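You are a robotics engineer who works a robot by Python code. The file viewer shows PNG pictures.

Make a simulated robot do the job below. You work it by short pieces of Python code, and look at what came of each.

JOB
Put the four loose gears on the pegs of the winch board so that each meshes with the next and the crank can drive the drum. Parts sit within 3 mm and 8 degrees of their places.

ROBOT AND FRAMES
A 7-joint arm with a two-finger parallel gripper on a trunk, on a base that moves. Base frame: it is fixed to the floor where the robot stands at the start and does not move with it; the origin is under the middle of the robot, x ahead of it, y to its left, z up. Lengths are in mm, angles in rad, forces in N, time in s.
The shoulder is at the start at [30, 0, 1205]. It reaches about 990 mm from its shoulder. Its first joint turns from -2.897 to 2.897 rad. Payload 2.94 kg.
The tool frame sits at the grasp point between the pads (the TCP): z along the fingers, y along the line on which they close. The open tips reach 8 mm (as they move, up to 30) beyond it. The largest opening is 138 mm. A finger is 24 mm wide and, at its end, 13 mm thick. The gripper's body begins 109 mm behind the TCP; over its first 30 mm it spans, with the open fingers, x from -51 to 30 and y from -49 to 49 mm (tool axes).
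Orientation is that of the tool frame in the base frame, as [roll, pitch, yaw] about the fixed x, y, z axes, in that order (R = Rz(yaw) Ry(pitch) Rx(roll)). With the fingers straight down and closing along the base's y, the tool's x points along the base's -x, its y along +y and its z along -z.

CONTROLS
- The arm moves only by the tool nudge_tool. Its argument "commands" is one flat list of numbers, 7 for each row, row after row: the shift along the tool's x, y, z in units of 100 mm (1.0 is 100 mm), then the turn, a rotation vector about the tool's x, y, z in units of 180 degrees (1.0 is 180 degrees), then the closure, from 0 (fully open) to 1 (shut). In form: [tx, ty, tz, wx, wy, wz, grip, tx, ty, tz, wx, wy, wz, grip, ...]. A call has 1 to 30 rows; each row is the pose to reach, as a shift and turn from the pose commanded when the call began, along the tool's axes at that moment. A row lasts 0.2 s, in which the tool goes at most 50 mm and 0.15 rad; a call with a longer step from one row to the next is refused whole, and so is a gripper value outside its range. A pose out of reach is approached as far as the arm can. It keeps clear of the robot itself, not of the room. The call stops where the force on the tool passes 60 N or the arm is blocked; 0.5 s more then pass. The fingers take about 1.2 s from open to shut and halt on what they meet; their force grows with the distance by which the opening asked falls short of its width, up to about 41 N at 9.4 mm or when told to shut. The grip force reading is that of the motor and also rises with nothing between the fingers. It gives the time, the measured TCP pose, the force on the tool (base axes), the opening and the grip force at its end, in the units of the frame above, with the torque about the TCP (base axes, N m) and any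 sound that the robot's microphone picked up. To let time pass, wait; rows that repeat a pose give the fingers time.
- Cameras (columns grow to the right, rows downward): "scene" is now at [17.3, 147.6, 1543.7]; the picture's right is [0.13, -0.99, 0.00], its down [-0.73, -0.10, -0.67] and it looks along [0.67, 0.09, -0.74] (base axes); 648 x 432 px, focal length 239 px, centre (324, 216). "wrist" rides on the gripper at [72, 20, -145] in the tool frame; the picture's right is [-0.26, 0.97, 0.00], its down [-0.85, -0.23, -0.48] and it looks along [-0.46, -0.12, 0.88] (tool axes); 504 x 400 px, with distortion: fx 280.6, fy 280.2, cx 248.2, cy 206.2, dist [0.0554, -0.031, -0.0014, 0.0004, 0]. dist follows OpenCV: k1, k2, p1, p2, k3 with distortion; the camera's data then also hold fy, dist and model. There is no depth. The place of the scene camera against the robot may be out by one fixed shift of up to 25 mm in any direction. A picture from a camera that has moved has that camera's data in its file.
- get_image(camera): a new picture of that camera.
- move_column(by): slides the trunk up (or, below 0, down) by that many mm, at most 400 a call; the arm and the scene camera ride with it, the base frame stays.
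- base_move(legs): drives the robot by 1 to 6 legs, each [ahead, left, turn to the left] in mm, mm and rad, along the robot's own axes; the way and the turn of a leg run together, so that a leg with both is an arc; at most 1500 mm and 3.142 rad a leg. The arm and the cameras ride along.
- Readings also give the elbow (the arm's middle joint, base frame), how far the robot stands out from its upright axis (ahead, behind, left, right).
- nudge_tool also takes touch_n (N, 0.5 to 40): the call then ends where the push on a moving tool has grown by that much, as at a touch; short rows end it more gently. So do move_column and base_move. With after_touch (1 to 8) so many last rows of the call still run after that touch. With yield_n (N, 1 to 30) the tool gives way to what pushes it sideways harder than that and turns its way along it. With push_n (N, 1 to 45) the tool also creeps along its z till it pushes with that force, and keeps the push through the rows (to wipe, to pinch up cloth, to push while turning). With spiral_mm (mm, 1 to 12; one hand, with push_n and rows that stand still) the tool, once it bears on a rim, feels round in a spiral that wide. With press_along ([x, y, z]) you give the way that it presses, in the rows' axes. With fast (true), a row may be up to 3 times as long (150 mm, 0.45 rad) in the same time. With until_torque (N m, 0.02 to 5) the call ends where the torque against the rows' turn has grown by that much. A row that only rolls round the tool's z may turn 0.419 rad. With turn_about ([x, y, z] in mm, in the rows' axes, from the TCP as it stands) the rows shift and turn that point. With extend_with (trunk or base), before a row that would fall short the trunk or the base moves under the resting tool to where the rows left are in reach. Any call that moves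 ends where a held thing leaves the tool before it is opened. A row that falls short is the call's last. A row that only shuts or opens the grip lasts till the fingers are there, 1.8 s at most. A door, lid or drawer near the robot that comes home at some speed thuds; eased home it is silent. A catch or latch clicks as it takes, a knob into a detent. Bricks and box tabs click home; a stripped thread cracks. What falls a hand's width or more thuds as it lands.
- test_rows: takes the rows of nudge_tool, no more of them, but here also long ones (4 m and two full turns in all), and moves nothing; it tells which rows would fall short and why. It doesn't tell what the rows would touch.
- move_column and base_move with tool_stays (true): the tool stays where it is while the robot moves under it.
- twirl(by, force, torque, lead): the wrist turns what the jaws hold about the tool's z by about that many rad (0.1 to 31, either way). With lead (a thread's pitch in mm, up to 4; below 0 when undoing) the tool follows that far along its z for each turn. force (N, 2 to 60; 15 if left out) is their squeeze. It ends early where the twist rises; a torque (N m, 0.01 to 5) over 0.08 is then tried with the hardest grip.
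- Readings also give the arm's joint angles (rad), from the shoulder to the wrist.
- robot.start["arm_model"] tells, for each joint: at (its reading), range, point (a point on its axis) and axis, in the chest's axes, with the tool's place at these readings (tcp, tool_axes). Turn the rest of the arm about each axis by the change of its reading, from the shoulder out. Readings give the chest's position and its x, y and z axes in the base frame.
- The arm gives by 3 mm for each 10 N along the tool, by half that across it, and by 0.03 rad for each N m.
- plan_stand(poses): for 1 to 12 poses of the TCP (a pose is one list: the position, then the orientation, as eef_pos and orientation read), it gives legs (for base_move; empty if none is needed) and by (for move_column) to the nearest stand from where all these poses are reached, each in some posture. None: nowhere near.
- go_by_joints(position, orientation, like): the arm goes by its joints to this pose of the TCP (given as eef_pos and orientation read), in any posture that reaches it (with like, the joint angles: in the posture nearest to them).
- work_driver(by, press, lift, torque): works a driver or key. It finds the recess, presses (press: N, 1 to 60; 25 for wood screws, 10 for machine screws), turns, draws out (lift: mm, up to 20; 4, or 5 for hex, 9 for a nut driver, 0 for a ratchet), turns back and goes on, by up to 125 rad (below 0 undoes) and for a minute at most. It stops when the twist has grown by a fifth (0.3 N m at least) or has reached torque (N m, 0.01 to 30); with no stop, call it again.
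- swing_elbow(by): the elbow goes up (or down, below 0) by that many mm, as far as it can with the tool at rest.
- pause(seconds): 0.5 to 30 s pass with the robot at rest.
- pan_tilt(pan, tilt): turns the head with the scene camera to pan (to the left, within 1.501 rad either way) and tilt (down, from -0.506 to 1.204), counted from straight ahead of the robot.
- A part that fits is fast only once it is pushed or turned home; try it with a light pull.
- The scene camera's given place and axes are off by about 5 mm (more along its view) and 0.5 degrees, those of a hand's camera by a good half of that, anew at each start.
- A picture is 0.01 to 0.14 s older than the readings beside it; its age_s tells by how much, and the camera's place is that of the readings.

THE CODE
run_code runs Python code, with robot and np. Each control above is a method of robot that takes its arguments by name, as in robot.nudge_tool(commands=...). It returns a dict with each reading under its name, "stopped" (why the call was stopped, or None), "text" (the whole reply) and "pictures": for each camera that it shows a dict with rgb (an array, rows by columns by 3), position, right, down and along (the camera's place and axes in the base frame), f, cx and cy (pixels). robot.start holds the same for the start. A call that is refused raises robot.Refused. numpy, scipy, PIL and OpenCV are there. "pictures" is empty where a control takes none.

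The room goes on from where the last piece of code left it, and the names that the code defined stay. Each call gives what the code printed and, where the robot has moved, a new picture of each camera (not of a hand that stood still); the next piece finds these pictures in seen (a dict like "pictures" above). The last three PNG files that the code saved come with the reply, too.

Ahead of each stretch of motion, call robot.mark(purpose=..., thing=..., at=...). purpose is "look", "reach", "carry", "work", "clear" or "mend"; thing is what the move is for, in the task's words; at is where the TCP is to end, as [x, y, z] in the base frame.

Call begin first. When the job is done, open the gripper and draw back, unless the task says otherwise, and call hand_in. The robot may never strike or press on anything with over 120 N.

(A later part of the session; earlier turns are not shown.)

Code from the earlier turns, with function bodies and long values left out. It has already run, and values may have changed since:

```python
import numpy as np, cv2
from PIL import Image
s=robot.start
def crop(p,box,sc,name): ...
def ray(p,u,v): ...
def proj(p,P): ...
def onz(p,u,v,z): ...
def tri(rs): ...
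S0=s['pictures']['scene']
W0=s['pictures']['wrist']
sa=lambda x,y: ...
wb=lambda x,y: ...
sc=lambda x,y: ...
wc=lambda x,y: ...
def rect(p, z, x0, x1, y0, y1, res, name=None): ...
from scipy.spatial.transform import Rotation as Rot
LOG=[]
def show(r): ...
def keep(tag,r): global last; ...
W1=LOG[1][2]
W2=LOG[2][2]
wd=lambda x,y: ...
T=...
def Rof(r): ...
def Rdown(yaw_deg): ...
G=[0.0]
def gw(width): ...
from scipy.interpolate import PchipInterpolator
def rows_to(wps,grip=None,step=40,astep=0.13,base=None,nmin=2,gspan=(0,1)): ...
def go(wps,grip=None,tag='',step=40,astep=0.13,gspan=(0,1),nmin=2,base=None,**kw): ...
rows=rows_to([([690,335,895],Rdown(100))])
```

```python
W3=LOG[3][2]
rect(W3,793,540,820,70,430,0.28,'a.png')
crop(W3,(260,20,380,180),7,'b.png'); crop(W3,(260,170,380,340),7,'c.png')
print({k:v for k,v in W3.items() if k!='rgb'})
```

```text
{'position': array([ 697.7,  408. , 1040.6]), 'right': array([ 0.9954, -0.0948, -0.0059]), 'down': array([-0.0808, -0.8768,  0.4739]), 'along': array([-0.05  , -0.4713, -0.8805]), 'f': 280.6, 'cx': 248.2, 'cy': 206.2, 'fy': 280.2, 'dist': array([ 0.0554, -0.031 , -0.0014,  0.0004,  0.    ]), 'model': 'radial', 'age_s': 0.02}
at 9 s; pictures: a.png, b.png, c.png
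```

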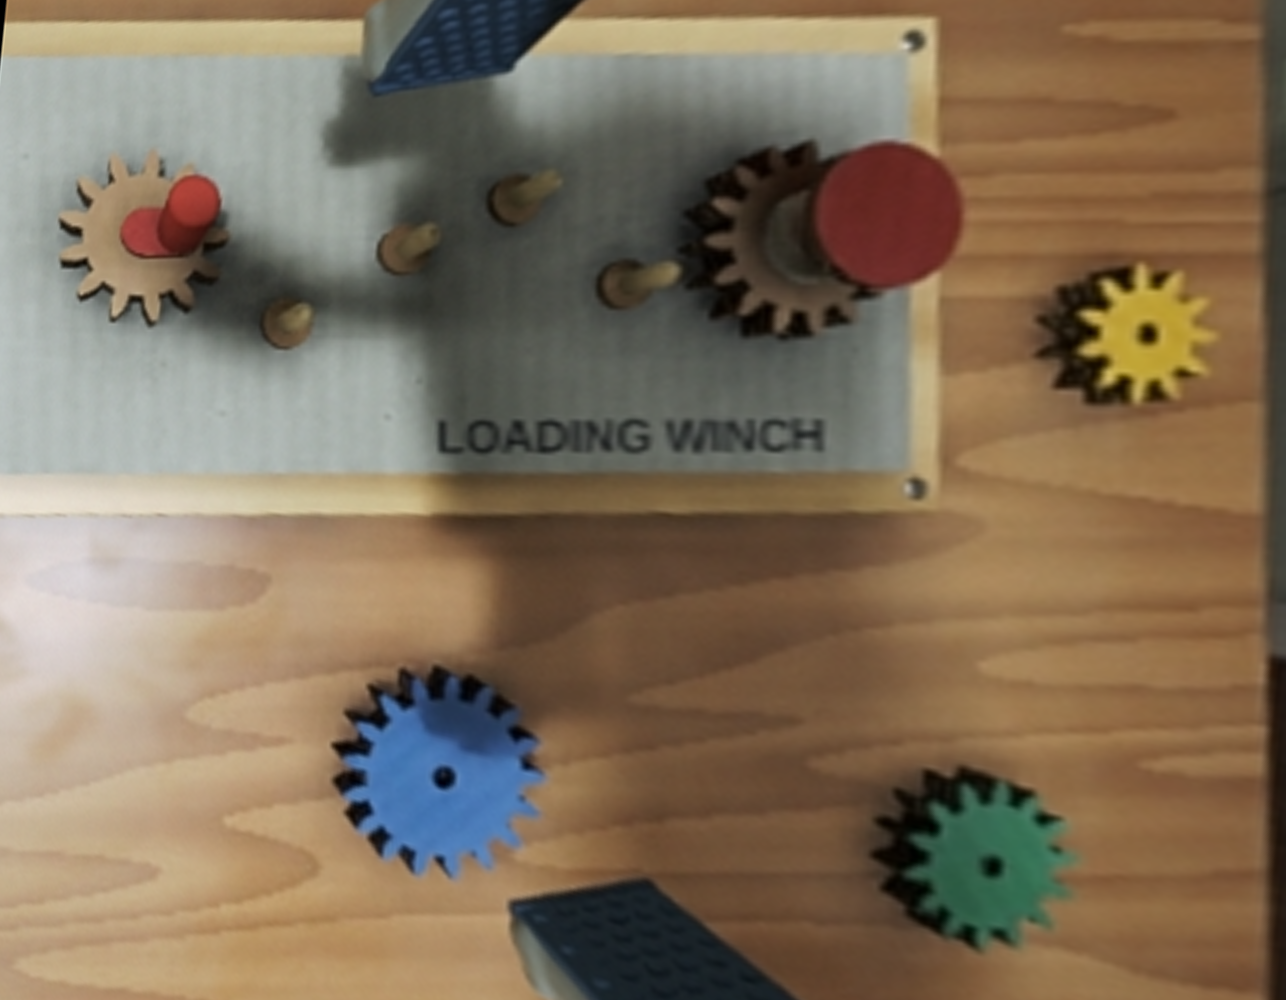

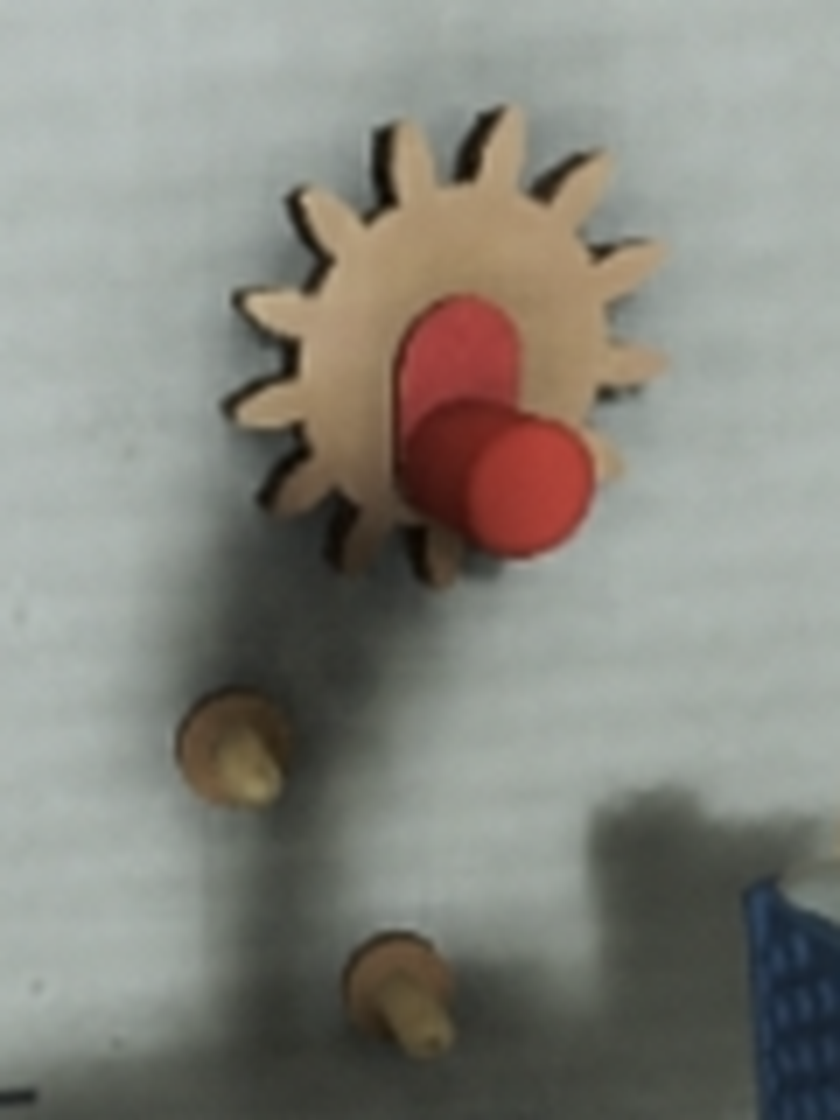

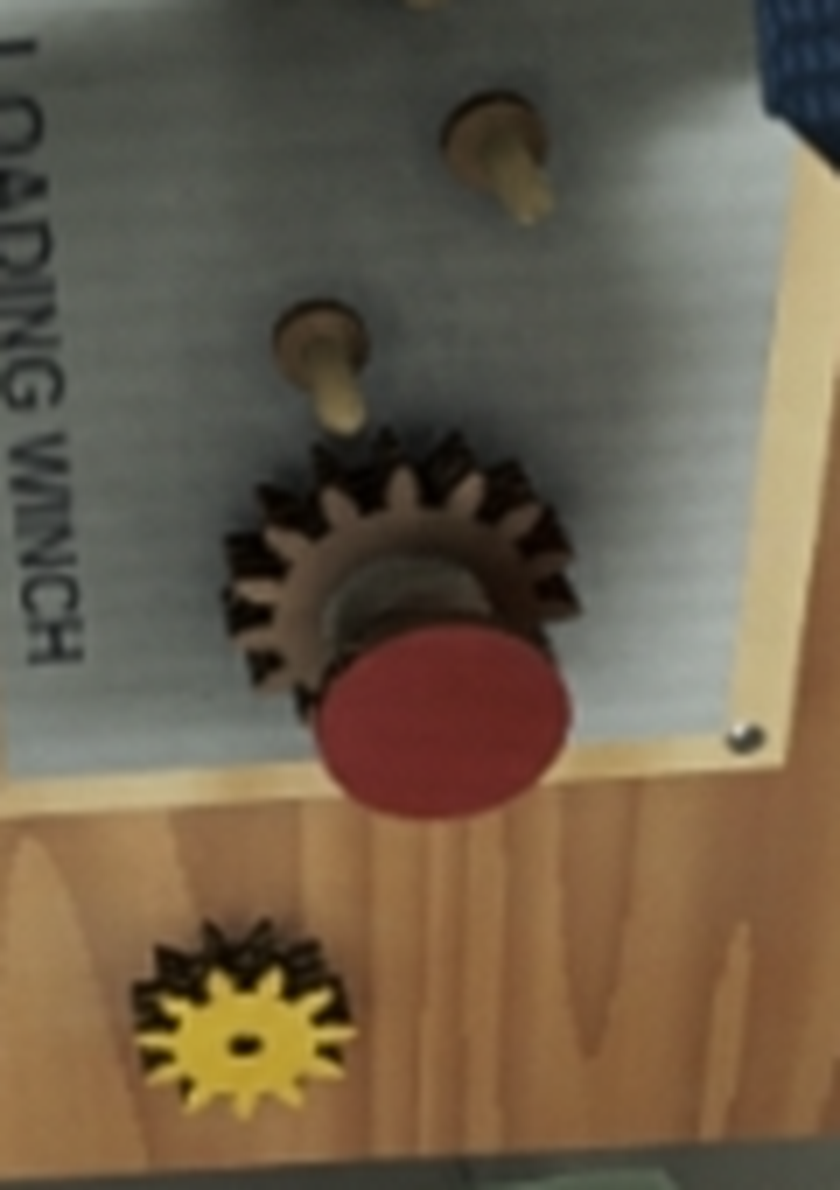

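```python
from scipy.optimize import least_squares
from scipy import ndimage as ndi
M=3.0
NT={'crank':13,'blue':17,'red':8,'green':14,'yellow':11,'drum':15}
def halfw(N,r,tp=3.8):
    rp=M*N/2; rb=rp*np.cos(np.radians(20)); inv=lambda a:np.tan(a)-a
    a=np.arccos(np.clip(rb/np.maximum(r,rb),-1,1))
    return np.maximum(tp/(2*rp)+inv(np.radians(20))-inv(a),0.2/r)
def outline(N,tp=3.8):
    rp=M*N/2; rr=np.linspace(rp-1.25*M,rp+M,10); h=halfw(N,rr,tp); pts=[]
    for k in range(N):
        a=2*np.pi*k/N
        pts+=[(r,a-x) for r,x in zip(rr,h)]+[(r,a+x) for r,x in zip(rr[::-1],h[::-1])]
        pts+=[(rr[0],a+np.pi/N)]
    pts=np.array(pts); return np.c_[pts[:,0]*np.cos(pts[:,1]),pts[:,0]*np.sin(pts[:,1])]
_sdf={}
def sdf(N,bore=3.2,tp=3.8):
    k=(N,bore,tp)
    if k not in _sdf:
        res=0.05;n=1601; im=np.zeros((n,n),np.uint8)
        cv2.fillPoly(im,[np.round((outline(N,tp)/res+800)*16).astype(np.int32)],1,shift=4)
        if bore>0: cv2.circle(im,(800,800),int(round(bore/res)),0,-1)
        _sdf[k]=((ndi.distance_transform_edt(1-im)-ndi.distance_transform_edt(im))*res).astype(np.float32)
    return _sdf[k]
def rays(p,U,V):
    K=np.array([[p['f'],0,p['cx']],[0,p['fy'],p['cy']],[0,0,1]])
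    xy=cv2.undistortPoints(np.c_[U.ravel(),V.ravel()].astype(float)[:,None,:],K,np.array(p['dist']))[:,0]
    return (xy[:,:1]*p['right']+xy[:,1:]*p['down']+p['along']).reshape(U.shape+(3,))
def fitgear(p,name,c,ph=None,th=12.,free='xyp',bore=3.2,excl=None,out=None,N=None,blur=0.75,tp=3.8,margin=3,loss=12.,rin=0):
    """c: centre of top face; ph: angle of a tooth (deg, base frame). free: x y z p t(hickness) a b (tilts)"""
    N=N or NT[name]; Rt=M*(N/2+1); F=sdf(N,bore,tp); c=np.array(c,float); o=np.array(p['position'],float)
    a=np.linspace(0,2*np.pi,40); ring=np.c_[np.cos(a),np.sin(a),0*a]*(Rt+margin)
    uv=proj(p,np.vstack([c+ring,c+ring-[0,0,th]]))
    u0,v0=np.maximum(np.floor(uv.min(0)).astype(int)-2,0); u1,v1=np.minimum(np.ceil(uv.max(0)).astype(int)+3,p['rgb'].shape[1::-1])
    U,V=np.meshgrid(np.arange(u0,u1),np.arange(v0,v1)); D=rays(p,U,V)
    I=p['rgb'][v0:v1,u0:u1].astype(float)
    m=np.zeros(U.shape,np.uint8); cv2.fillConvexPoly(m,cv2.convexHull(np.round(uv-[u0,v0]).astype(np.int32)),1); m=m>0
    if rin>0:
        Pz=o+D*((c[2]-o[2])/D[...,2:]); m&=np.linalg.norm(Pz[...,:2]-c[:2],axis=-1)>rin
    if excl is not None: m&=~excl[v0:v1,u0:u1]
    px=np.linalg.norm(c-o)/p['f']
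    un=(U-U.mean())/U.shape[1]; vn=(V-V.mean())/V.shape[0]
    def masks(q):
        Rg=Rot.from_rotvec([np.radians(q['a']),np.radians(q['b']),0])*Rot.from_euler('z',np.radians(q['p']))
        Rm=Rg.as_matrix(); oo=(o-[q['x'],q['y'],q['z']])@Rm; DD=D@Rm; ds=[]
        for dz in np.linspace(0,q['t'],9):
            t=(-dz-oo[2])/DD[...,2]
            ds.append(ndi.map_coordinates(F,[(oo[1]+DD[...,1]*t)/0.05+800,(oo[0]+DD[...,0]*t)/0.05+800],order=1,mode='nearest'))
        top=np.clip(0.5-ds[0]/px,0,1); al=np.clip(0.5-np.min(ds,0)/px,0,1)
        top=ndi.gaussian_filter(top,blur); al=ndi.gaussian_filter(al,blur)
        return top,al-top,1-al
    def model(q,wt=None):
        t,sd,b=masks(q); A=np.stack([t,t*un,t*vn,sd,b,b*un,b*vn],-1)
        Am=A[m]; y=I[m]; co=np.linalg.lstsq(Am,y,rcond=None)[0]
        for _ in range(2):
            w=1/np.sqrt(1+(np.linalg.norm(Am@co-y,axis=1)/(2*loss))**2)
            co=np.linalg.lstsq(Am*w[:,None],y*w[:,None],rcond=None)[0]
        return A@co
    q=dict(x=c[0],y=c[1],z=c[2],p=ph or 0,t=th,a=0,b=0)
    cost=lambda q:np.log1p(((model(q)-I)[m]/loss)**2).mean()
    if ph is None:
        cand=np.arange(10)*36/N; q['p']=cand[np.argmin([cost({**q,'p':x}) for x in cand])]
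    x0=np.array([q[k] for k in free],float)
    def res(x): return (model({**q,**dict(zip(free,x0+x))})-I)[m].ravel()
    def jac(x):
        r0=res(x); return np.stack([(res(x+0.03*e)-r0)/0.03 for e in np.eye(len(x))],1)
    so=least_squares(res,np.zeros(len(x0)),jac=jac,loss='soft_l1',f_scale=loss,max_nfev=25,xtol=1e-4,ftol=1e-5)
    q.update(zip(free,x0+so.x)); q['cost']=cost(q); q['p']%=360/N
    if out is not None:
        sc_=max(1,int(420/max(U.shape))); im=cv2.resize(p['rgb'][v0:v1,u0:u1],None,fx=sc_,fy=sc_,interpolation=cv2.INTER_CUBIC)
        Rg=Rot.from_rotvec([np.radians(q['a']),np.radians(q['b']),0])*Rot.from_euler('z',np.radians(q['p']))
        cc=np.array([q['x'],q['y'],q['z']])
        for ol in (outline(N,tp),np.c_[np.cos(a),np.sin(a)]*max(bore,.3)):
            w=(proj(p,Rg.apply(np.c_[ol,np.zeros(len(ol))])+cc)-[u0,v0]+.5)*sc_-.5
            cv2.polylines(im,[np.round(w*16).astype(np.int32)],True,(255,0,255),1,cv2.LINE_AA,shift=4)
        if excl is not None:
            e=cv2.resize(excl[v0:v1,u0:u1].astype(np.uint8),None,fx=sc_,fy=sc_,interpolation=cv2.INTER_NEAREST)>0
            im[e]=(im[e]*0.6+np.array([0,100,100])).astype(np.uint8)
        out.append(im)
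    q={k:round(float(v),3) for k,v in q.items()}
    q['uv']=proj(p,[q['x'],q['y'],q['z']])[0]
    return q
def sheet(ims,name,cols=3):
    h=max(i.shape[0] for i in ims);w=max(i.shape[1] for i in ims); rows=(len(ims)+cols-1)//cols
    S=np.zeros((h*rows,w*min(cols,len(ims)),3),np.uint8)
    for k,i in enumerate(ims): S[k//cols*h:k//cols*h+i.shape[0],k%cols*w:k%cols*w+i.shape[1]]=i
    Image.fromarray(S).save(name)
import time;t0=time.time()
out=[];FIT={}
for nm,k,uv in [('blue',3,(161.5,185.5)),('green',3,(171.5,300.5)),('yellow',3,(294.5,319)),('blue',2,wd(173,185)),('red',2,wd(1114,698)),('blue',1,wd(388,68)),('red',1,wd(1089,493)),('yellow',1,wd(117,463)),('blue',0,wb(583,208)),('green',0,wb(208,241)),('yellow',0,wb(188,513))]:
    p=LOG[k][2]; q=fitgear(p,nm,onz(p,*uv,793),free='xyzpt',out=out); FIT[nm,k]=q; print(nm,k,q)
sheet(out,'a.png',4);print(time.time()-t0)
```

```text
blue 3 {'x': 603.269, 'y': 306.535, 'z': 795.074, 'p': 16.202, 't': 11.712, 'a': 0.0, 'b': 0.0, 'cost': 0.667, 'uv': array([161.16630625, 185.44913207])}
green 3 {'x': 579.209, 'y': 156.015, 'z': 796.412, 'p': 18.281, 't': 11.633, 'a': 0.0, 'b': 0.0, 'cost': 0.244, 'uv': array([171.08996921, 301.58970077])}
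yellow 3 {'x': 726.165, 'y': 112.697, 'z': 796.233, 'p': 6.686, 't': 11.726, 'a': 0.0, 'b': 0.0, 'cost': 0.47, 'uv': array([294.53212639, 318.85015715])}
blue 2 {'x': 602.001, 'y': 307.01, 'z': 795.303, 'p': 15.866, 't': 11.691, 'a': 0.0, 'b': 0.0, 'cost': 0.37, 'uv': array([ 42.88978005, 165.75960166])}
red 2 {'x': 845.284, 'y': 507.37, 'z': 798.929, 'p': 4.877, 't': 11.454, 'a': 0.0, 'b': 0.0, 'cost': 0.358, 'uv': array([278.01578297, 294.09214826])}
blue 1 {'x': 602.382, 'y': 304.693, 'z': 792.616, 'p': 15.879, 't': 11.472, 'a': 0.0, 'b': 0.0, 'cost': 0.315, 'uv': array([ 96.79605204, 136.55503429])}
red 1 {'x': 851.543, 'y': 506.542, 'z': 792.459, 'p': 5.457, 't': 11.787, 'a': 0.0, 'b': 0.0, 'cost': 0.266, 'uv': array([271.71965628, 243.09930129])}
yellow 1 {'x': 725.428, 'y': 109.712, 'z': 794.648, 'p': 6.324, 't': 11.545, 'a': 0.0, 'b': 0.0, 'cost': 0.439, 'uv': array([ 28.73973038, 235.12456566])}
blue 0 {'x': 603.742, 'y': 304.179, 'z': 793.283, 'p': 16.009, 't': 11.571, 'a': 0.0, 'b': 0.0, 'cost': 0.388, 'uv': array([365.25032265, 211.44682467])}
green 0 {'x': 578.159, 'y': 152.384, 'z': 794.813, 'p': 18.059, 't': 10.898, 'a': 0.0, 'b': 0.0, 'cost': 0.325, 'uv': array([271.59154135, 219.6806964 ])}
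yellow 0 {'x': 719.937, 'y': 109.639, 'z': 800.81, 'p': 6.283, 't': 11.117, 'a': 0.0, 'b': 0.0, 'cost': 0.451, 'uv': array([266.68601431, 287.72176023])}
4.395290851593018
at 9 s; pictures: a.png
```

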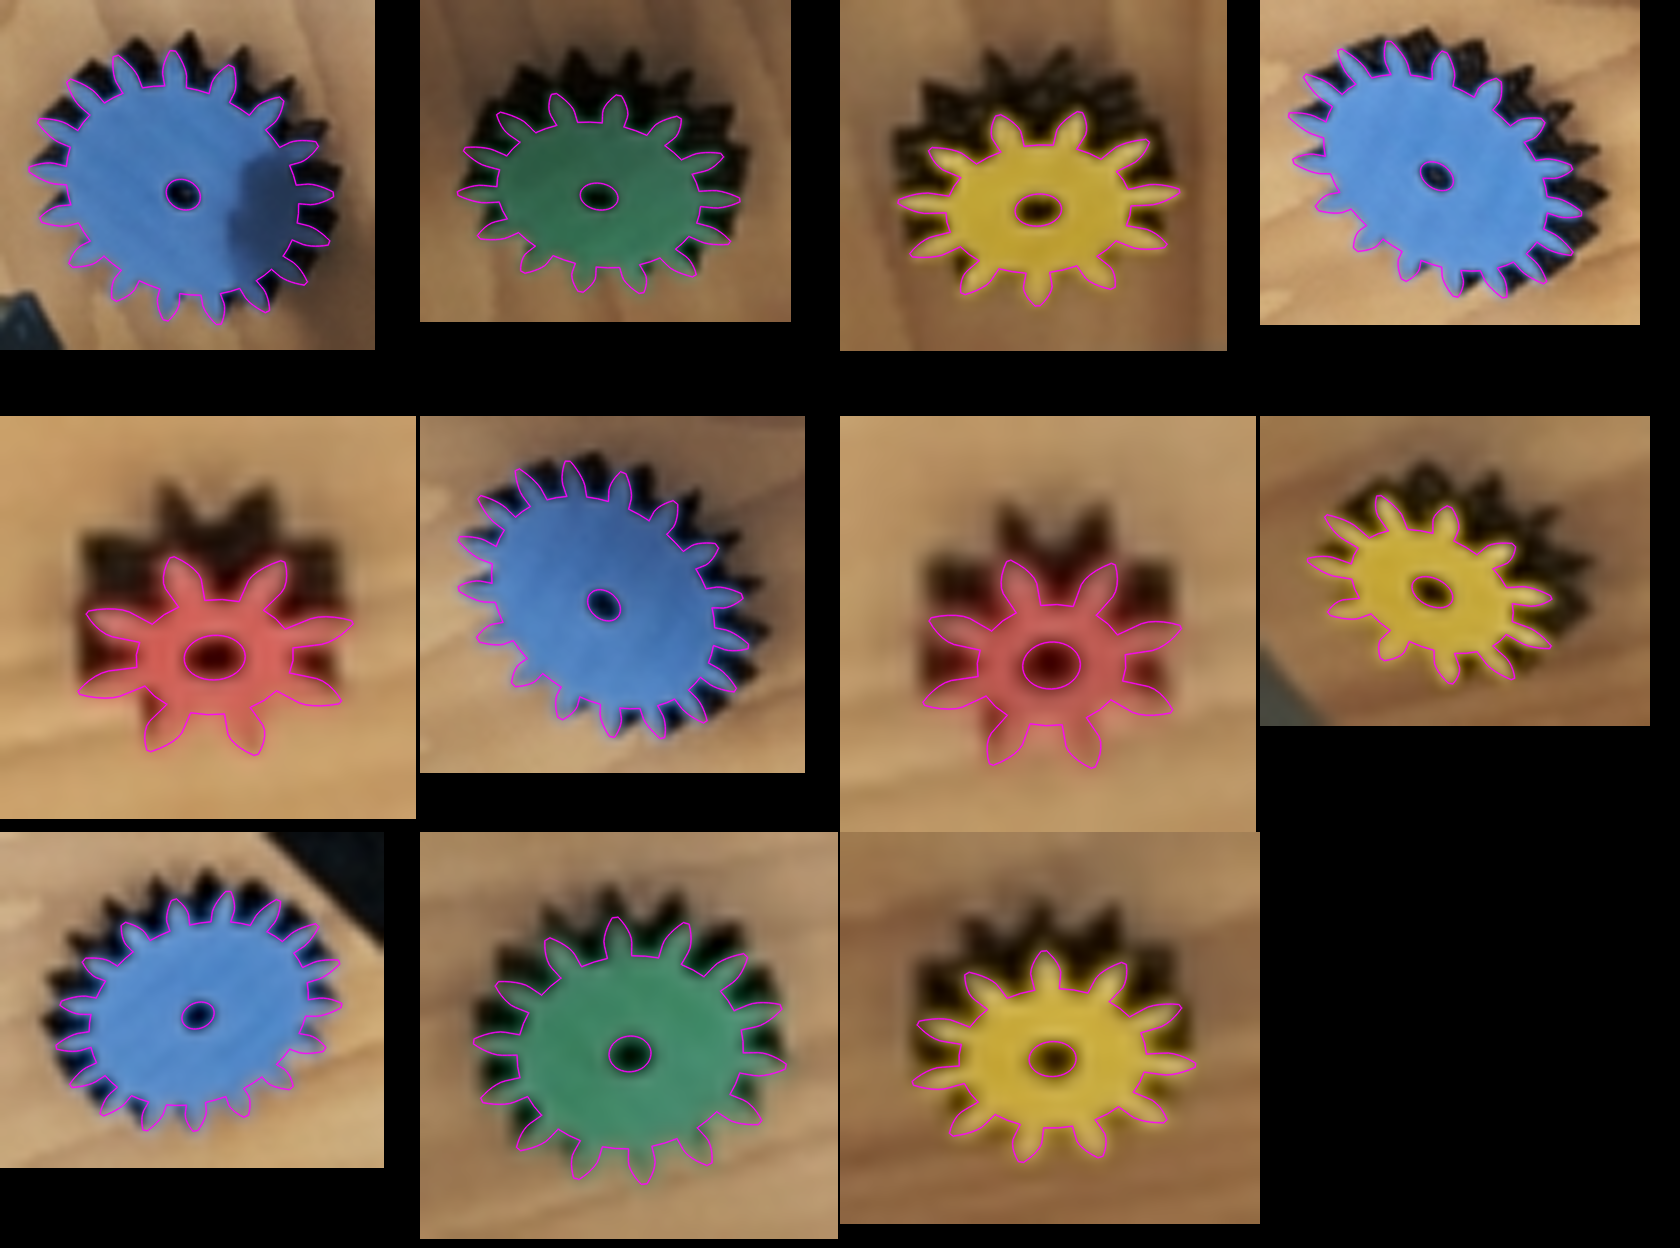

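```python
def hullmask(p,pts,grow=0):
    m=np.zeros(p['rgb'].shape[:2],np.uint8); uv=proj(p,pts)
    cv2.fillConvexPoly(m,cv2.convexHull(np.round(uv).astype(np.int32)),1)
    if grow: m=cv2.dilate(m,np.ones((2*grow+1,)*2,np.uint8))
    return m>0
def cyl(c,R,z0,z1):
    a=np.linspace(0,2*np.pi,32); ring=np.c_[c[0]+R*np.cos(a),c[1]+R*np.sin(a)]
    return np.vstack([np.c_[ring,np.full(32,z0)],np.c_[ring,np.full(32,z1)]])
w3b=lambda x,y:(x/7+260-.5,y/7+20-.5); w3c=lambda x,y:(x/7+260-.5,y/7+170-.5)
for k,v in {'p1 tip':[(W0,wb(731,455)),(W1,wd(632,372)),(W3,w3b(260,785))],'p2 tip':[(W0,wb(656,500)),(W3,w3b(432,1041))],'p3 tip':[(W0,wb(587,533)),(W3,w3c(533,212))],'p4 tip':[(W0,wb(514,508)),(W3,w3c(346,424))],
 'p1 base':[(W0,wb(708,423)),(W1,wd(646,345)),(W3,w3b(237,752))],'p2 base':[(W0,wb(637,468)),(W1,wd(593,405)),(W3,w3b(400,993))],'p3 base':[(W0,wb(571,502)),(W3,w3c(497,148))],'p4 base':[(W0,wb(502,478)),(W3,w3c(321,350))],
 'drumtop':[(W0,wb(443,568)),(W3,w3c(444,720))],'cranktop':[(W0,wb(840,517)),(W1,wd(713,432)),(W2,wd(619,662)),(W3,w3b(531,487))]}.items():
    P,e=tri([ray(p,*uv) for p,uv in v]); print(k,P.round(1),e)
out=[]
def ex_crank(p): return hullmask(p,cyl((750.7,381),6.5,808,843),1)|hullmask(p,cyl((749,390),8,808,812),1)
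def ex_drum(p): return hullmask(p,cyl((750,219),17.5,830,838),1)|hullmask(p,cyl((750,219),13,808,830),1)|hullmask(p,cyl((740,257),3.5,796,818),1)
for k in (3,2,1,0):
    p=LOG[k][2]; q=fitgear(p,'crank',[749.5,390,808],free='xyzp',bore=0,excl=ex_crank(p),out=out); FIT['crank',k]=q; print('crank',k,q)
for k in (3,0):
    p=LOG[k][2]
    for N in (14,15,16):
        q=fitgear(p,'drum',[750,219,808],free='xyzp',bore=0,excl=ex_drum(p),out=out,N=N); print('drum',k,N,q)
sheet(out,'a.png',4)
```

```text
p1 tip [729.8 349.6 817.1] [1.1, 0.6, 1.6]
p2 tip [750.2 317.5 815.6] [0.8, 0.8]
p3 tip [763.7 286.3 815.3] [0.5, 0.5]
p4 tip [740.3 255.8 815. ] [0.4, 0.4]
p1 base [729.6 349.2 796.1] [0.9, 0.5, 0.9]
p2 base [749.9 316.8 796.1] [0.1, 0.5, 0.6]
p3 base [764.1 286.  795.4] [0.4, 0.4]
p4 base [740.2 256.2 796. ] [0.3, 0.3]
drumtop [750.5 217.9 832.3] [0.3, 0.3]
cranktop [750.7 381.  842. ] [0.6, 0.8, 0.3, 1.4]
crank 3 {'x': 749.905, 'y': 391.258, 'z': 812.039, 'p': 20.995, 't': 12.0, 'a': 0.0, 'b': 0.0, 'cost': 0.99, 'uv': array([323.95687025,  71.30776433])}
crank 2 {'x': 747.587, 'y': 391.964, 'z': 813.657, 'p': 20.828, 't': 12.0, 'a': 0.0, 'b': 0.0, 'cost': 0.742, 'uv': array([168.8689643 , 264.47990161])}
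crank 1 {'x': 749.558, 'y': 390.399, 'z': 811.537, 'p': 21.384, 't': 12.0, 'a': 0.0, 'b': 0.0, 'cost': 0.67, 'uv': array([187.71880474, 215.25349727])}
crank 0 {'x': 753.052, 'y': 389.791, 'z': 804.861, 'p': 4.294, 't': 12.0, 'a': 0.0, 'b': 0.0, 'cost': 1.154, 'uv': array([423.12525433, 273.4220012 ])}
drum 3 14 {'x': 747.185, 'y': 226.444, 'z': 817.799, 'p': 12.674, 't': 12.0, 'a': 0.0, 'b': 0.0, 'cost': 0.505, 'uv': array([316.61991638, 256.15604277])}
drum 3 15 {'x': 748.916, 'y': 221.258, 'z': 812.981, 'p': 19.861, 't': 12.0, 'a': 0.0, 'b': 0.0, 'cost': 0.36, 'uv': array([317.25965712, 257.09749878])}
drum 3 16 {'x': 751.533, 'y': 215.061, 'z': 803.014, 'p': 11.041, 't': 12.0, 'a': 0.0, 'b': 0.0, 'cost': 0.707, 'uv': array([317.65267835, 255.58718659])}
drum 0 14 {'x': 733.332, 'y': 216.228, 'z': 824.737, 'p': 8.734, 't': 12.0, 'a': 0.0, 'b': 0.0, 'cost': 0.832, 'uv': array([326.92999958, 291.60119336])}
drum 0 15 {'x': 743.66, 'y': 216.931, 'z': 816.024, 'p': 19.824, 't': 12.0, 'a': 0.0, 'b': 0.0, 'cost': 0.736, 'uv': array([326.91553472, 291.99454084])}
drum 0 16 {'x': 764.328, 'y': 218.588, 'z': 794.378, 'p': 17.783, 't': 12.0, 'a': 0.0, 'b': 0.0, 'cost': 0.912, 'uv': array([326.47559821, 291.07528619])}
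at 9 s; pictures: a.png
```

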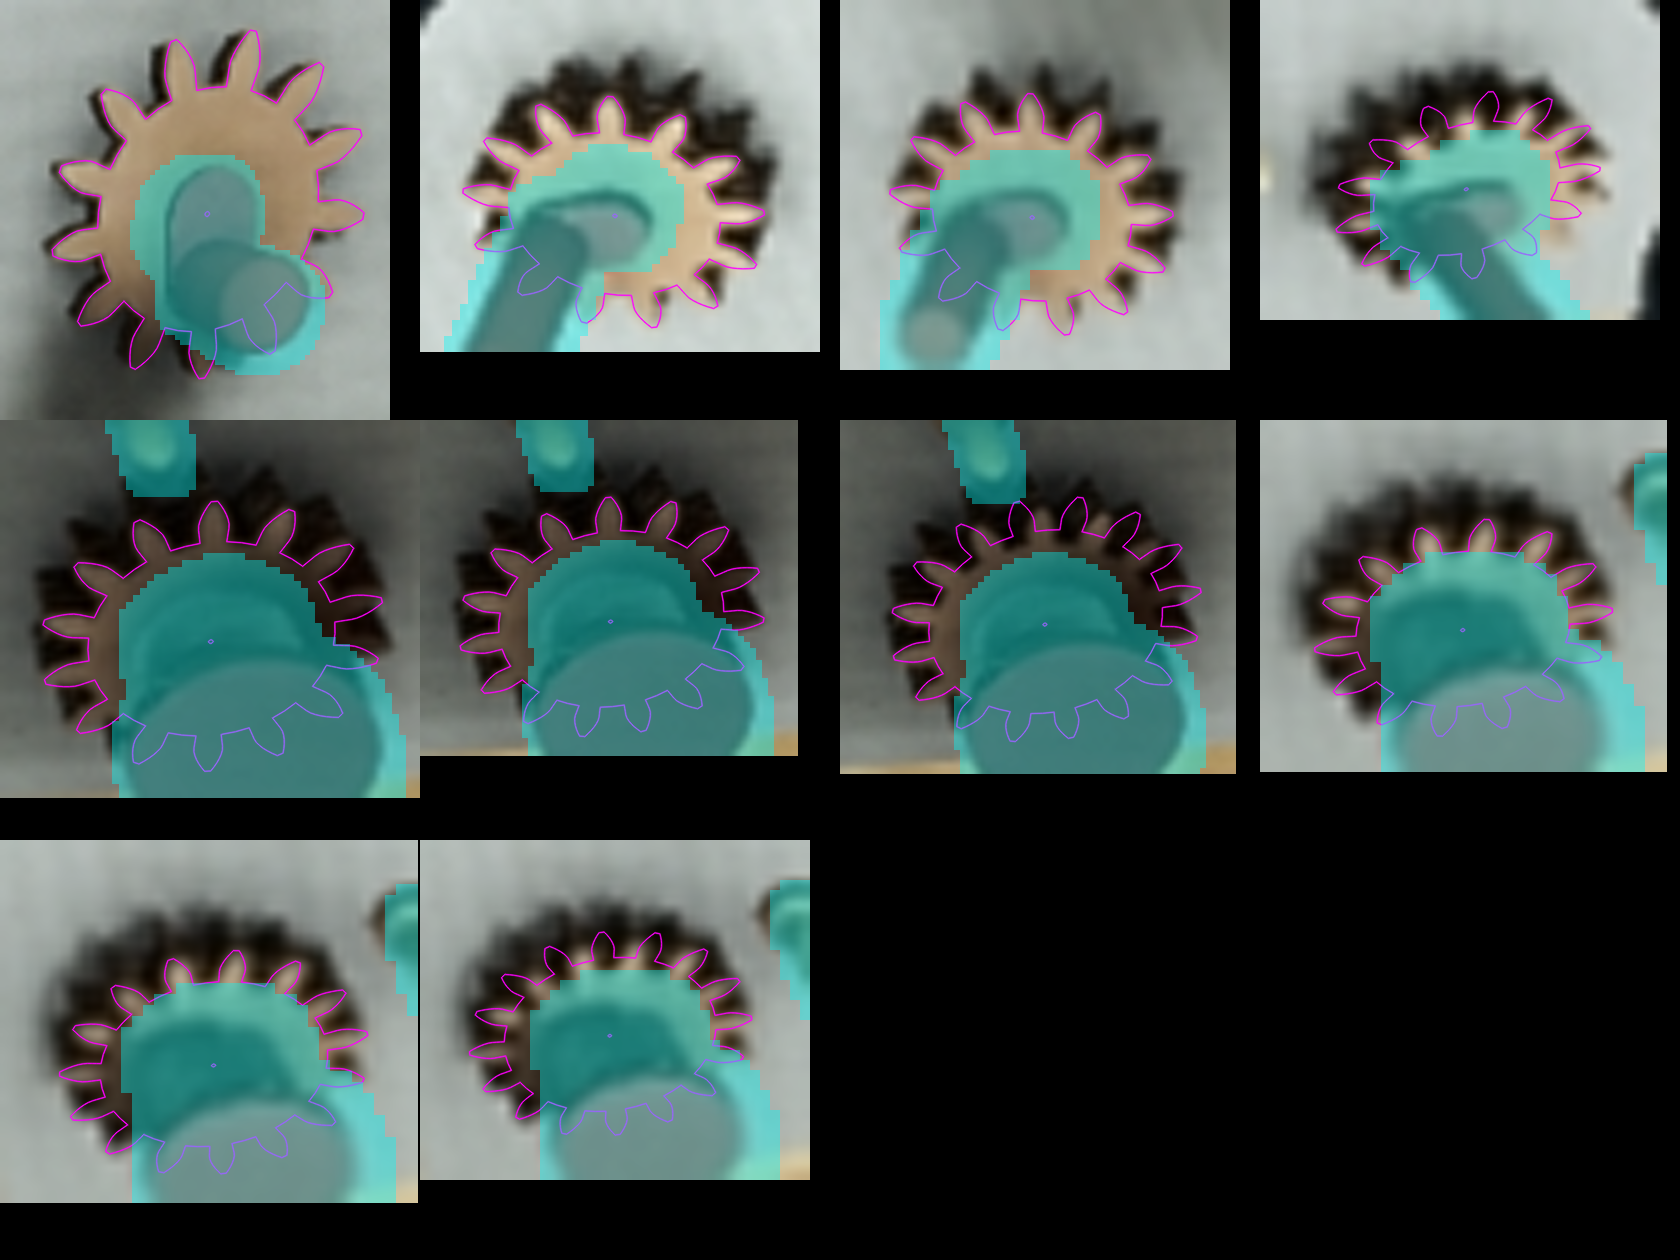

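```python
CH=['crank','blue','red','green','yellow','drum']
PEG={'crank':np.array([750.2,390.5]),'blue':np.array([729.6,349.2]),'red':np.array([749.9,316.8]),'green':np.array([764.1,286.]),'yellow':np.array([740.2,256.2]),'drum':np.array([750.3,218.])}
PH={'crank':21.0,'drum':19.85}
def dirn(a,b): d=PEG[b]-PEG[a]; return np.degrees(np.arctan2(d[1],d[0]))
def meshph(a,pa,b):
    ua=(dirn(a,b)-pa)*NT[a]/360; return (dirn(b,a)-(0.5-ua)*360/NT[b])%(360/NT[b])
def mis(a,pa,b,pb): return (((pb-meshph(a,pa,b))*NT[b]/360+.5)%1-.5)
p=PH['crank']
for a,b in zip(CH,CH[1:]): p=meshph(a,p,b); print('from crank',b,round(p,1),'pitch',round(360/NT[b],1),'dir',round(dirn(a,b),1))
p=PH['drum']
for a,b in zip(CH[::-1],CH[::-1][1:]): p=meshph(a,p,b); print('from drum',b,round(p,1))
```

```text
from crank blue 11.3 pitch 21.2 dir -116.5
from crank red 42.5 pitch 45.0 dir -57.9
from crank green 14.6 pitch 25.7 dir -65.2
from crank yellow 16.1 pitch 32.7 dir -128.7
from crank drum 1.9 pitch 24.0 dir -75.2
from drum yellow 24.3
from drum green 8.2
from drum red 8.8
from drum blue 6.0
from drum crank 0.2
at 9 s; pictures: none, as the robot has not moved
```

```python
def camtool(k):
    tag,r,p=LOG[k]; R=Rof(r).as_matrix(); t=np.array(r['eef_pos'])
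    return {**p,'position':(p['position']-t)@R,'right':p['right']@R,'down':p['down']@R,'along':p['along']@R}
for k in range(4):
    c=camtool(k); print(c['position'].round(2),c['right'].round(4),c['down'].round(4),c['along'].round(4))
def gam(im,g=0.55): return (255*(im/255.)**g).astype(np.uint8)
def cropg(p,box,sc,name,g=0.55): crop({'rgb':gam(p['rgb'],g)},box,sc,name)
cropg(W3,(350,130,504,290),7,'a.png'); cropg(W3,(0,190,160,350),7,'b.png')
```

```text
[  71.08   19.91 -143.99] [-2.628e-01  9.648e-01 -9.000e-04] [-0.8474 -0.2313 -0.4779] [-0.4613 -0.125   0.8784]
[  71.51   20.81 -145.49] [-2.630e-01  9.648e-01  9.000e-04] [-0.8484 -0.2308 -0.4762] [-0.4592 -0.126   0.8792]
[  71.81   19.72 -146.09] [-2.630e-01  9.647e-01 -2.000e-04] [-0.8477 -0.2312 -0.4773] [-0.4605 -0.1253  0.8788]
[  72.51   22.47 -144.79] [-0.263   0.9647  0.0014] [-0.8483 -0.2307 -0.4765] [-0.4594 -0.1264  0.8791]
at 9 s; pictures: a.png, b.png
```

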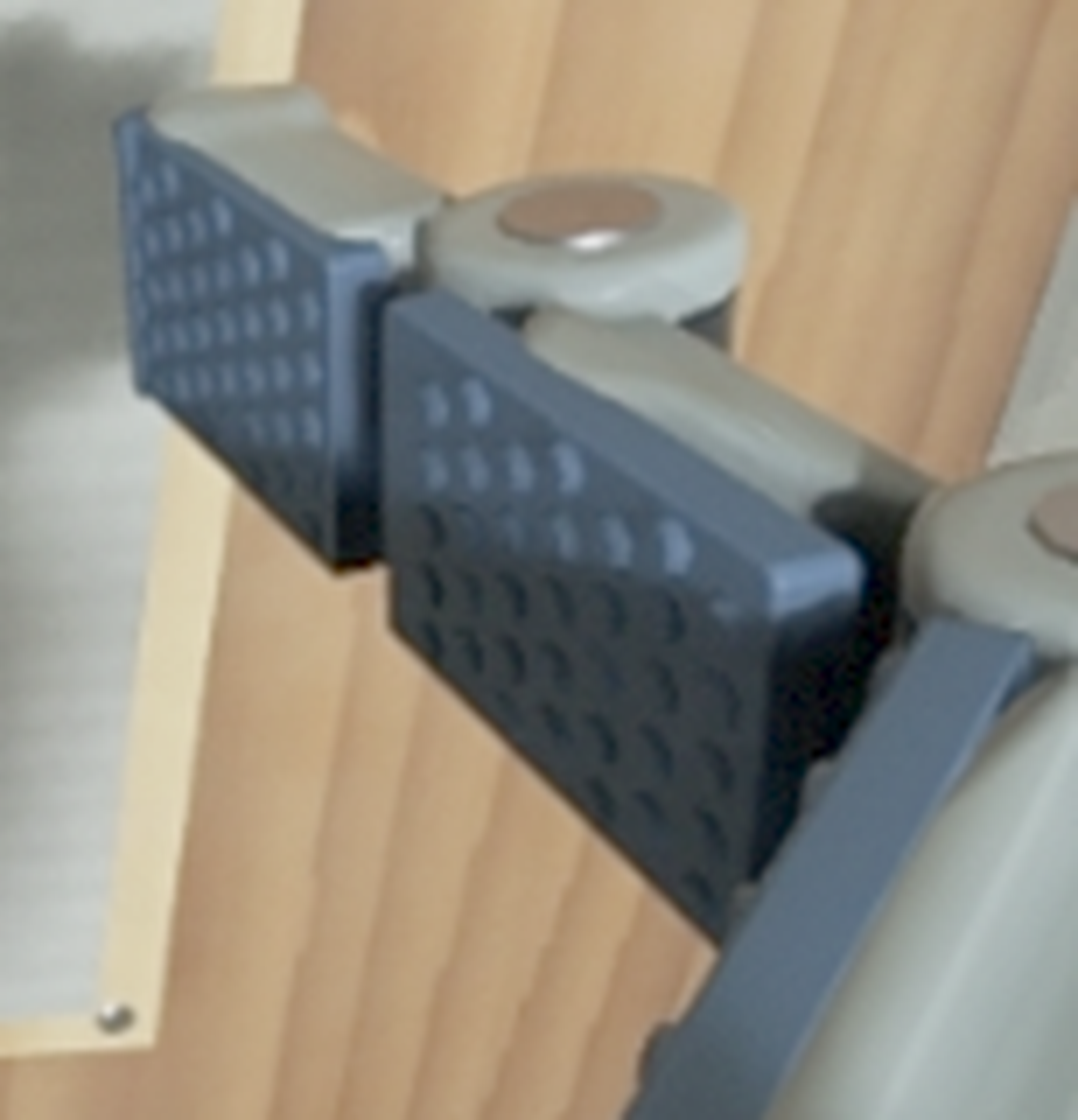

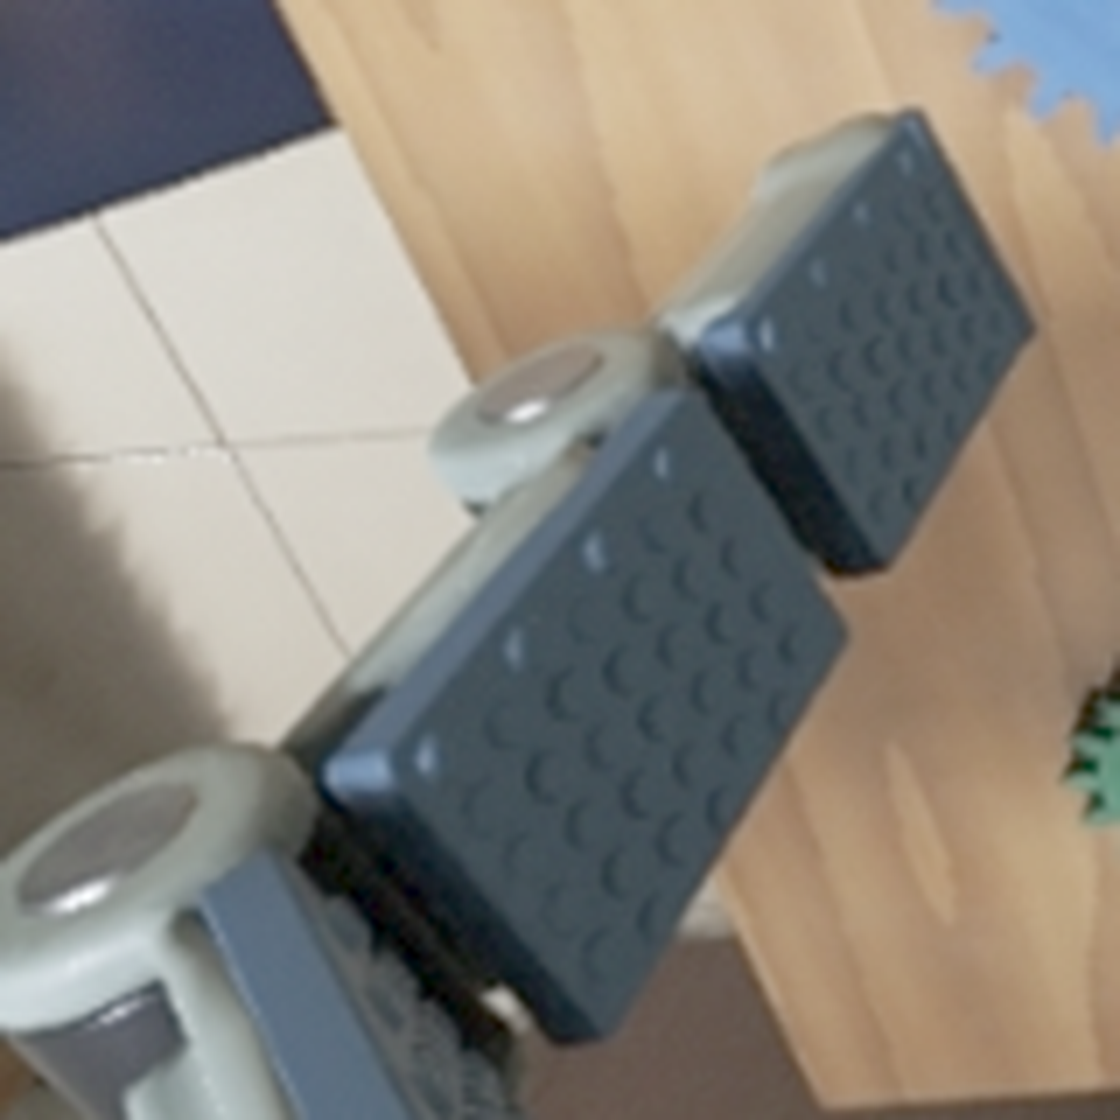

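```python
for i in range(3):
    g=robot.get_image(camera='wrist'); p=g['pictures']['wrist']
    print(p['position'],p['along'],p['right'],{k:v for k,v in g.items() if k not in('pictures',)} if i==0 else '')
print(seen['wrist']['position'],last['text'])
CT=camtool(3); CT['position']=np.array([71.6,20.2,-145.2])
def ony(p,u,v,y):
    o,d=ray(p,u,v); return o+d*(y-o[1])/d[1]
def onx(p,u,v,x):
    o,d=ray(p,u,v); return o+d*(x-o[0])/d[0]
fr=lambda x,y:(x/7+350-.5,y/7+130-.5); fl=lambda x,y:(x/7-.5,y/7+190-.5)
for n,uv,sy,sx in [('R tip near',fr(113,120),1,1),('R tip far',fr(135,392),1,-1),('R base near',fr(328,255),1,1),('R base far',fr(335,577),1,-1),('L tip near',fl(920,108),-1,1),('L tip far',fl(1037,328),-1,-1),('L base near',fl(752,325),-1,1),('L base far',fl(885,572),-1,-1)]:
    print(n,ony(CT,*uv,69*sy).round(1),onx(CT,*uv,12*sx).round(1))
```

```text
[ 697.7  408.  1040.6] [-0.05   -0.4713 -0.8805] [ 0.9954 -0.0948 -0.0059] {'stopped': None, 'text': 'taken', 'taken': ''}
[ 697.7  408.  1040.6] [-0.05   -0.4713 -0.8805] [ 0.9954 -0.0948 -0.0059] 
[ 697.7  408.  1040.6] [-0.05   -0.4713 -0.8805] [ 0.9954 -0.0948 -0.0059] 
[ 697.7  408.  1040.6] time: 8.7
eef_pos: [687.3, 333.2, 895.6]
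orientation: [-3.138, -0.004, 1.742]
ft_force: [-0.1, -0.2, -0.9]
ft_torque: [0.01, -0.01, 0.0]
gripper_width: 138.1
finger_force: 0.1
joint angles: [-0.152, 0.424, -0.265, 1.993, 0.162, 0.749, 1.194]
elbow: [433.3, 382.1, 1402.7]
joints allow a turn about the tool's z of: [2.618, -5.236]
trunk travel left (down, up): [-305.0, 149.0]
robot x, y, heading: [225.3, 363.4, 0.004]
stands out: [557.0, 283.0, 283.0, 283.0]
chest position: [224.2, 363.2, 1085.6]
chest axes: [[1.0, 0.0029, -0.0002], [-0.0029, 1.0, 0.0002], [0.0002, -0.0002, 1.0]]
head pan, tilt: [0.129, 0.834]
R tip near [12.3 69.   3.7] [12.  69.3  4.4]
R tip far [-11.   69.    3.1] [-12.   69.6   4.9]
R base near [ 14.7  69.  -32. ] [ 12.   71.3 -26.7]
R base far [ -8.4  69.  -31.9] [-12.   71.2 -26.9]
L tip near [ 12.7 -69.    4.3] [ 12.  -70.1   6.2]
L tip far [-10.7 -69.    4. ] [-12.  -70.4   6.3]
L base near [ 12.5 -69.  -28.1] [ 12.  -69.8 -27. ]
L base far [ -9.4 -69.  -30. ] [-12.  -71.8 -26.4]
at 9 s; pictures: none, as the robot has not moved
```

```python
def Rcam(p): return Rot.from_matrix(np.array([p['right'],p['down'],p['along']]).T)
RCT=Rot.concatenate([Rof(r).inv()*Rcam(p) for _,r,p in LOG]).mean(); CTP=np.array([71.7,20.3,-145.1])
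def pose(k=-1):
    p=LOG[k][2]; R=Rcam(p)*RCT.inv(); return p['position']-R.apply(CTP),R
def pp(k=-1):
    t,R=pose(k); e=R.as_euler('xyz',degrees=True); return t.round(2),np.array([e[0]%360-180,e[1],e[2]]).round(2)
for k in range(4): print(pp(k))
robot.mark(purpose='reach',thing='yellow gear',at=[726,111,810])
r=go([([716,175,882],Rdown(109)),([726,111,845],Rdown(112.9))],grip=0.57,tag='pre yellow',base=pose())
print(pp())
```

```text
(array([ 403.42,  158.74, 1053.57]), array([ 5.0000e-02, -4.0000e-02, -1.7996e+02]))
(array([ 626.95,  522.76, 1055.13]), array([-1.0000e-02, -6.0000e-02, -1.7974e+02]))
(array([626.86, 522.87, 934.91]), array([-6.0000e-02,  3.0000e-02, -1.7974e+02]))
(array([689.15, 334.47, 895.25]), array([ 0.25, -0.28, 99.8 ]))
pre yellow 7 rows {'stopped': None, 'time': 10.6, 'eef_pos': [725.7, 111.9, 846.7], 'orientation': [3.135, 0.007, 1.977], 'ft_force': [0.0, -0.7, -0.2], 'ft_torque': [0.02, 0.01, -0.01], 'gripper_width': 59.2, 'finger_force': 0.0, 'joint angles': [0.335, 0.714, -0.216, 1.644, 0.199, 0.798, 0.529]}
{"joints allow a turn about the tool's z of": [2.967, -4.363]}
(array([727.62, 111.74, 846.15]), array([ -0.3 ,   0.28, 113.16]))
at 11 s; pictures: scene, wrist
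```

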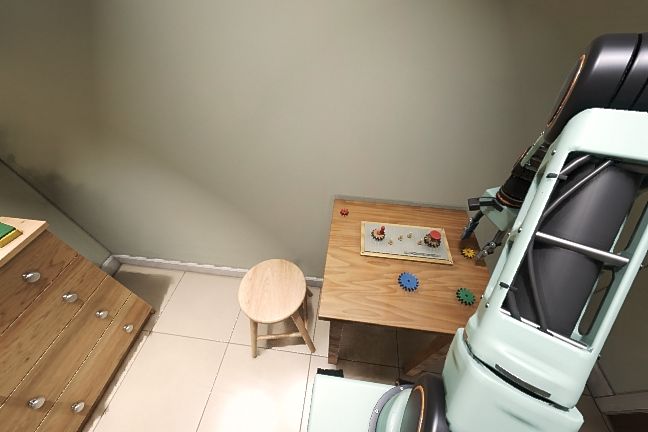

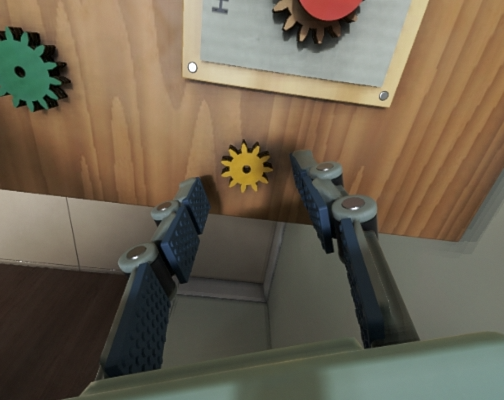

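```python
W4=LOG[4][2]; out=[]
for nm,k,uv in [('yellow',4,(246,169)),('green',4,(20,72))]:
    p=LOG[k][2]; q=fitgear(p,nm,onz(p,*uv,794),free='xyzpt',out=out); FIT[nm,k]=q; print(nm,k,q)
sheet(out,'a.png')
cropg(W4,(160,130,380,300),5,'b.png')
```

```text
yellow 4 {'x': 727.181, 'y': 110.866, 'z': 794.361, 'p': 6.199, 't': 11.149, 'a': 0.0, 'b': 0.0, 'cost': 0.591, 'uv': array([246.10335115, 168.76719274])}
green 4 {'x': 579.891, 'y': 154.448, 'z': 794.078, 'p': 18.077, 't': 12.278, 'a': 0.0, 'b': 0.0, 'cost': 0.345, 'uv': array([19.57357773, 71.42099589])}
at 11 s; pictures: a.png, b.png
```

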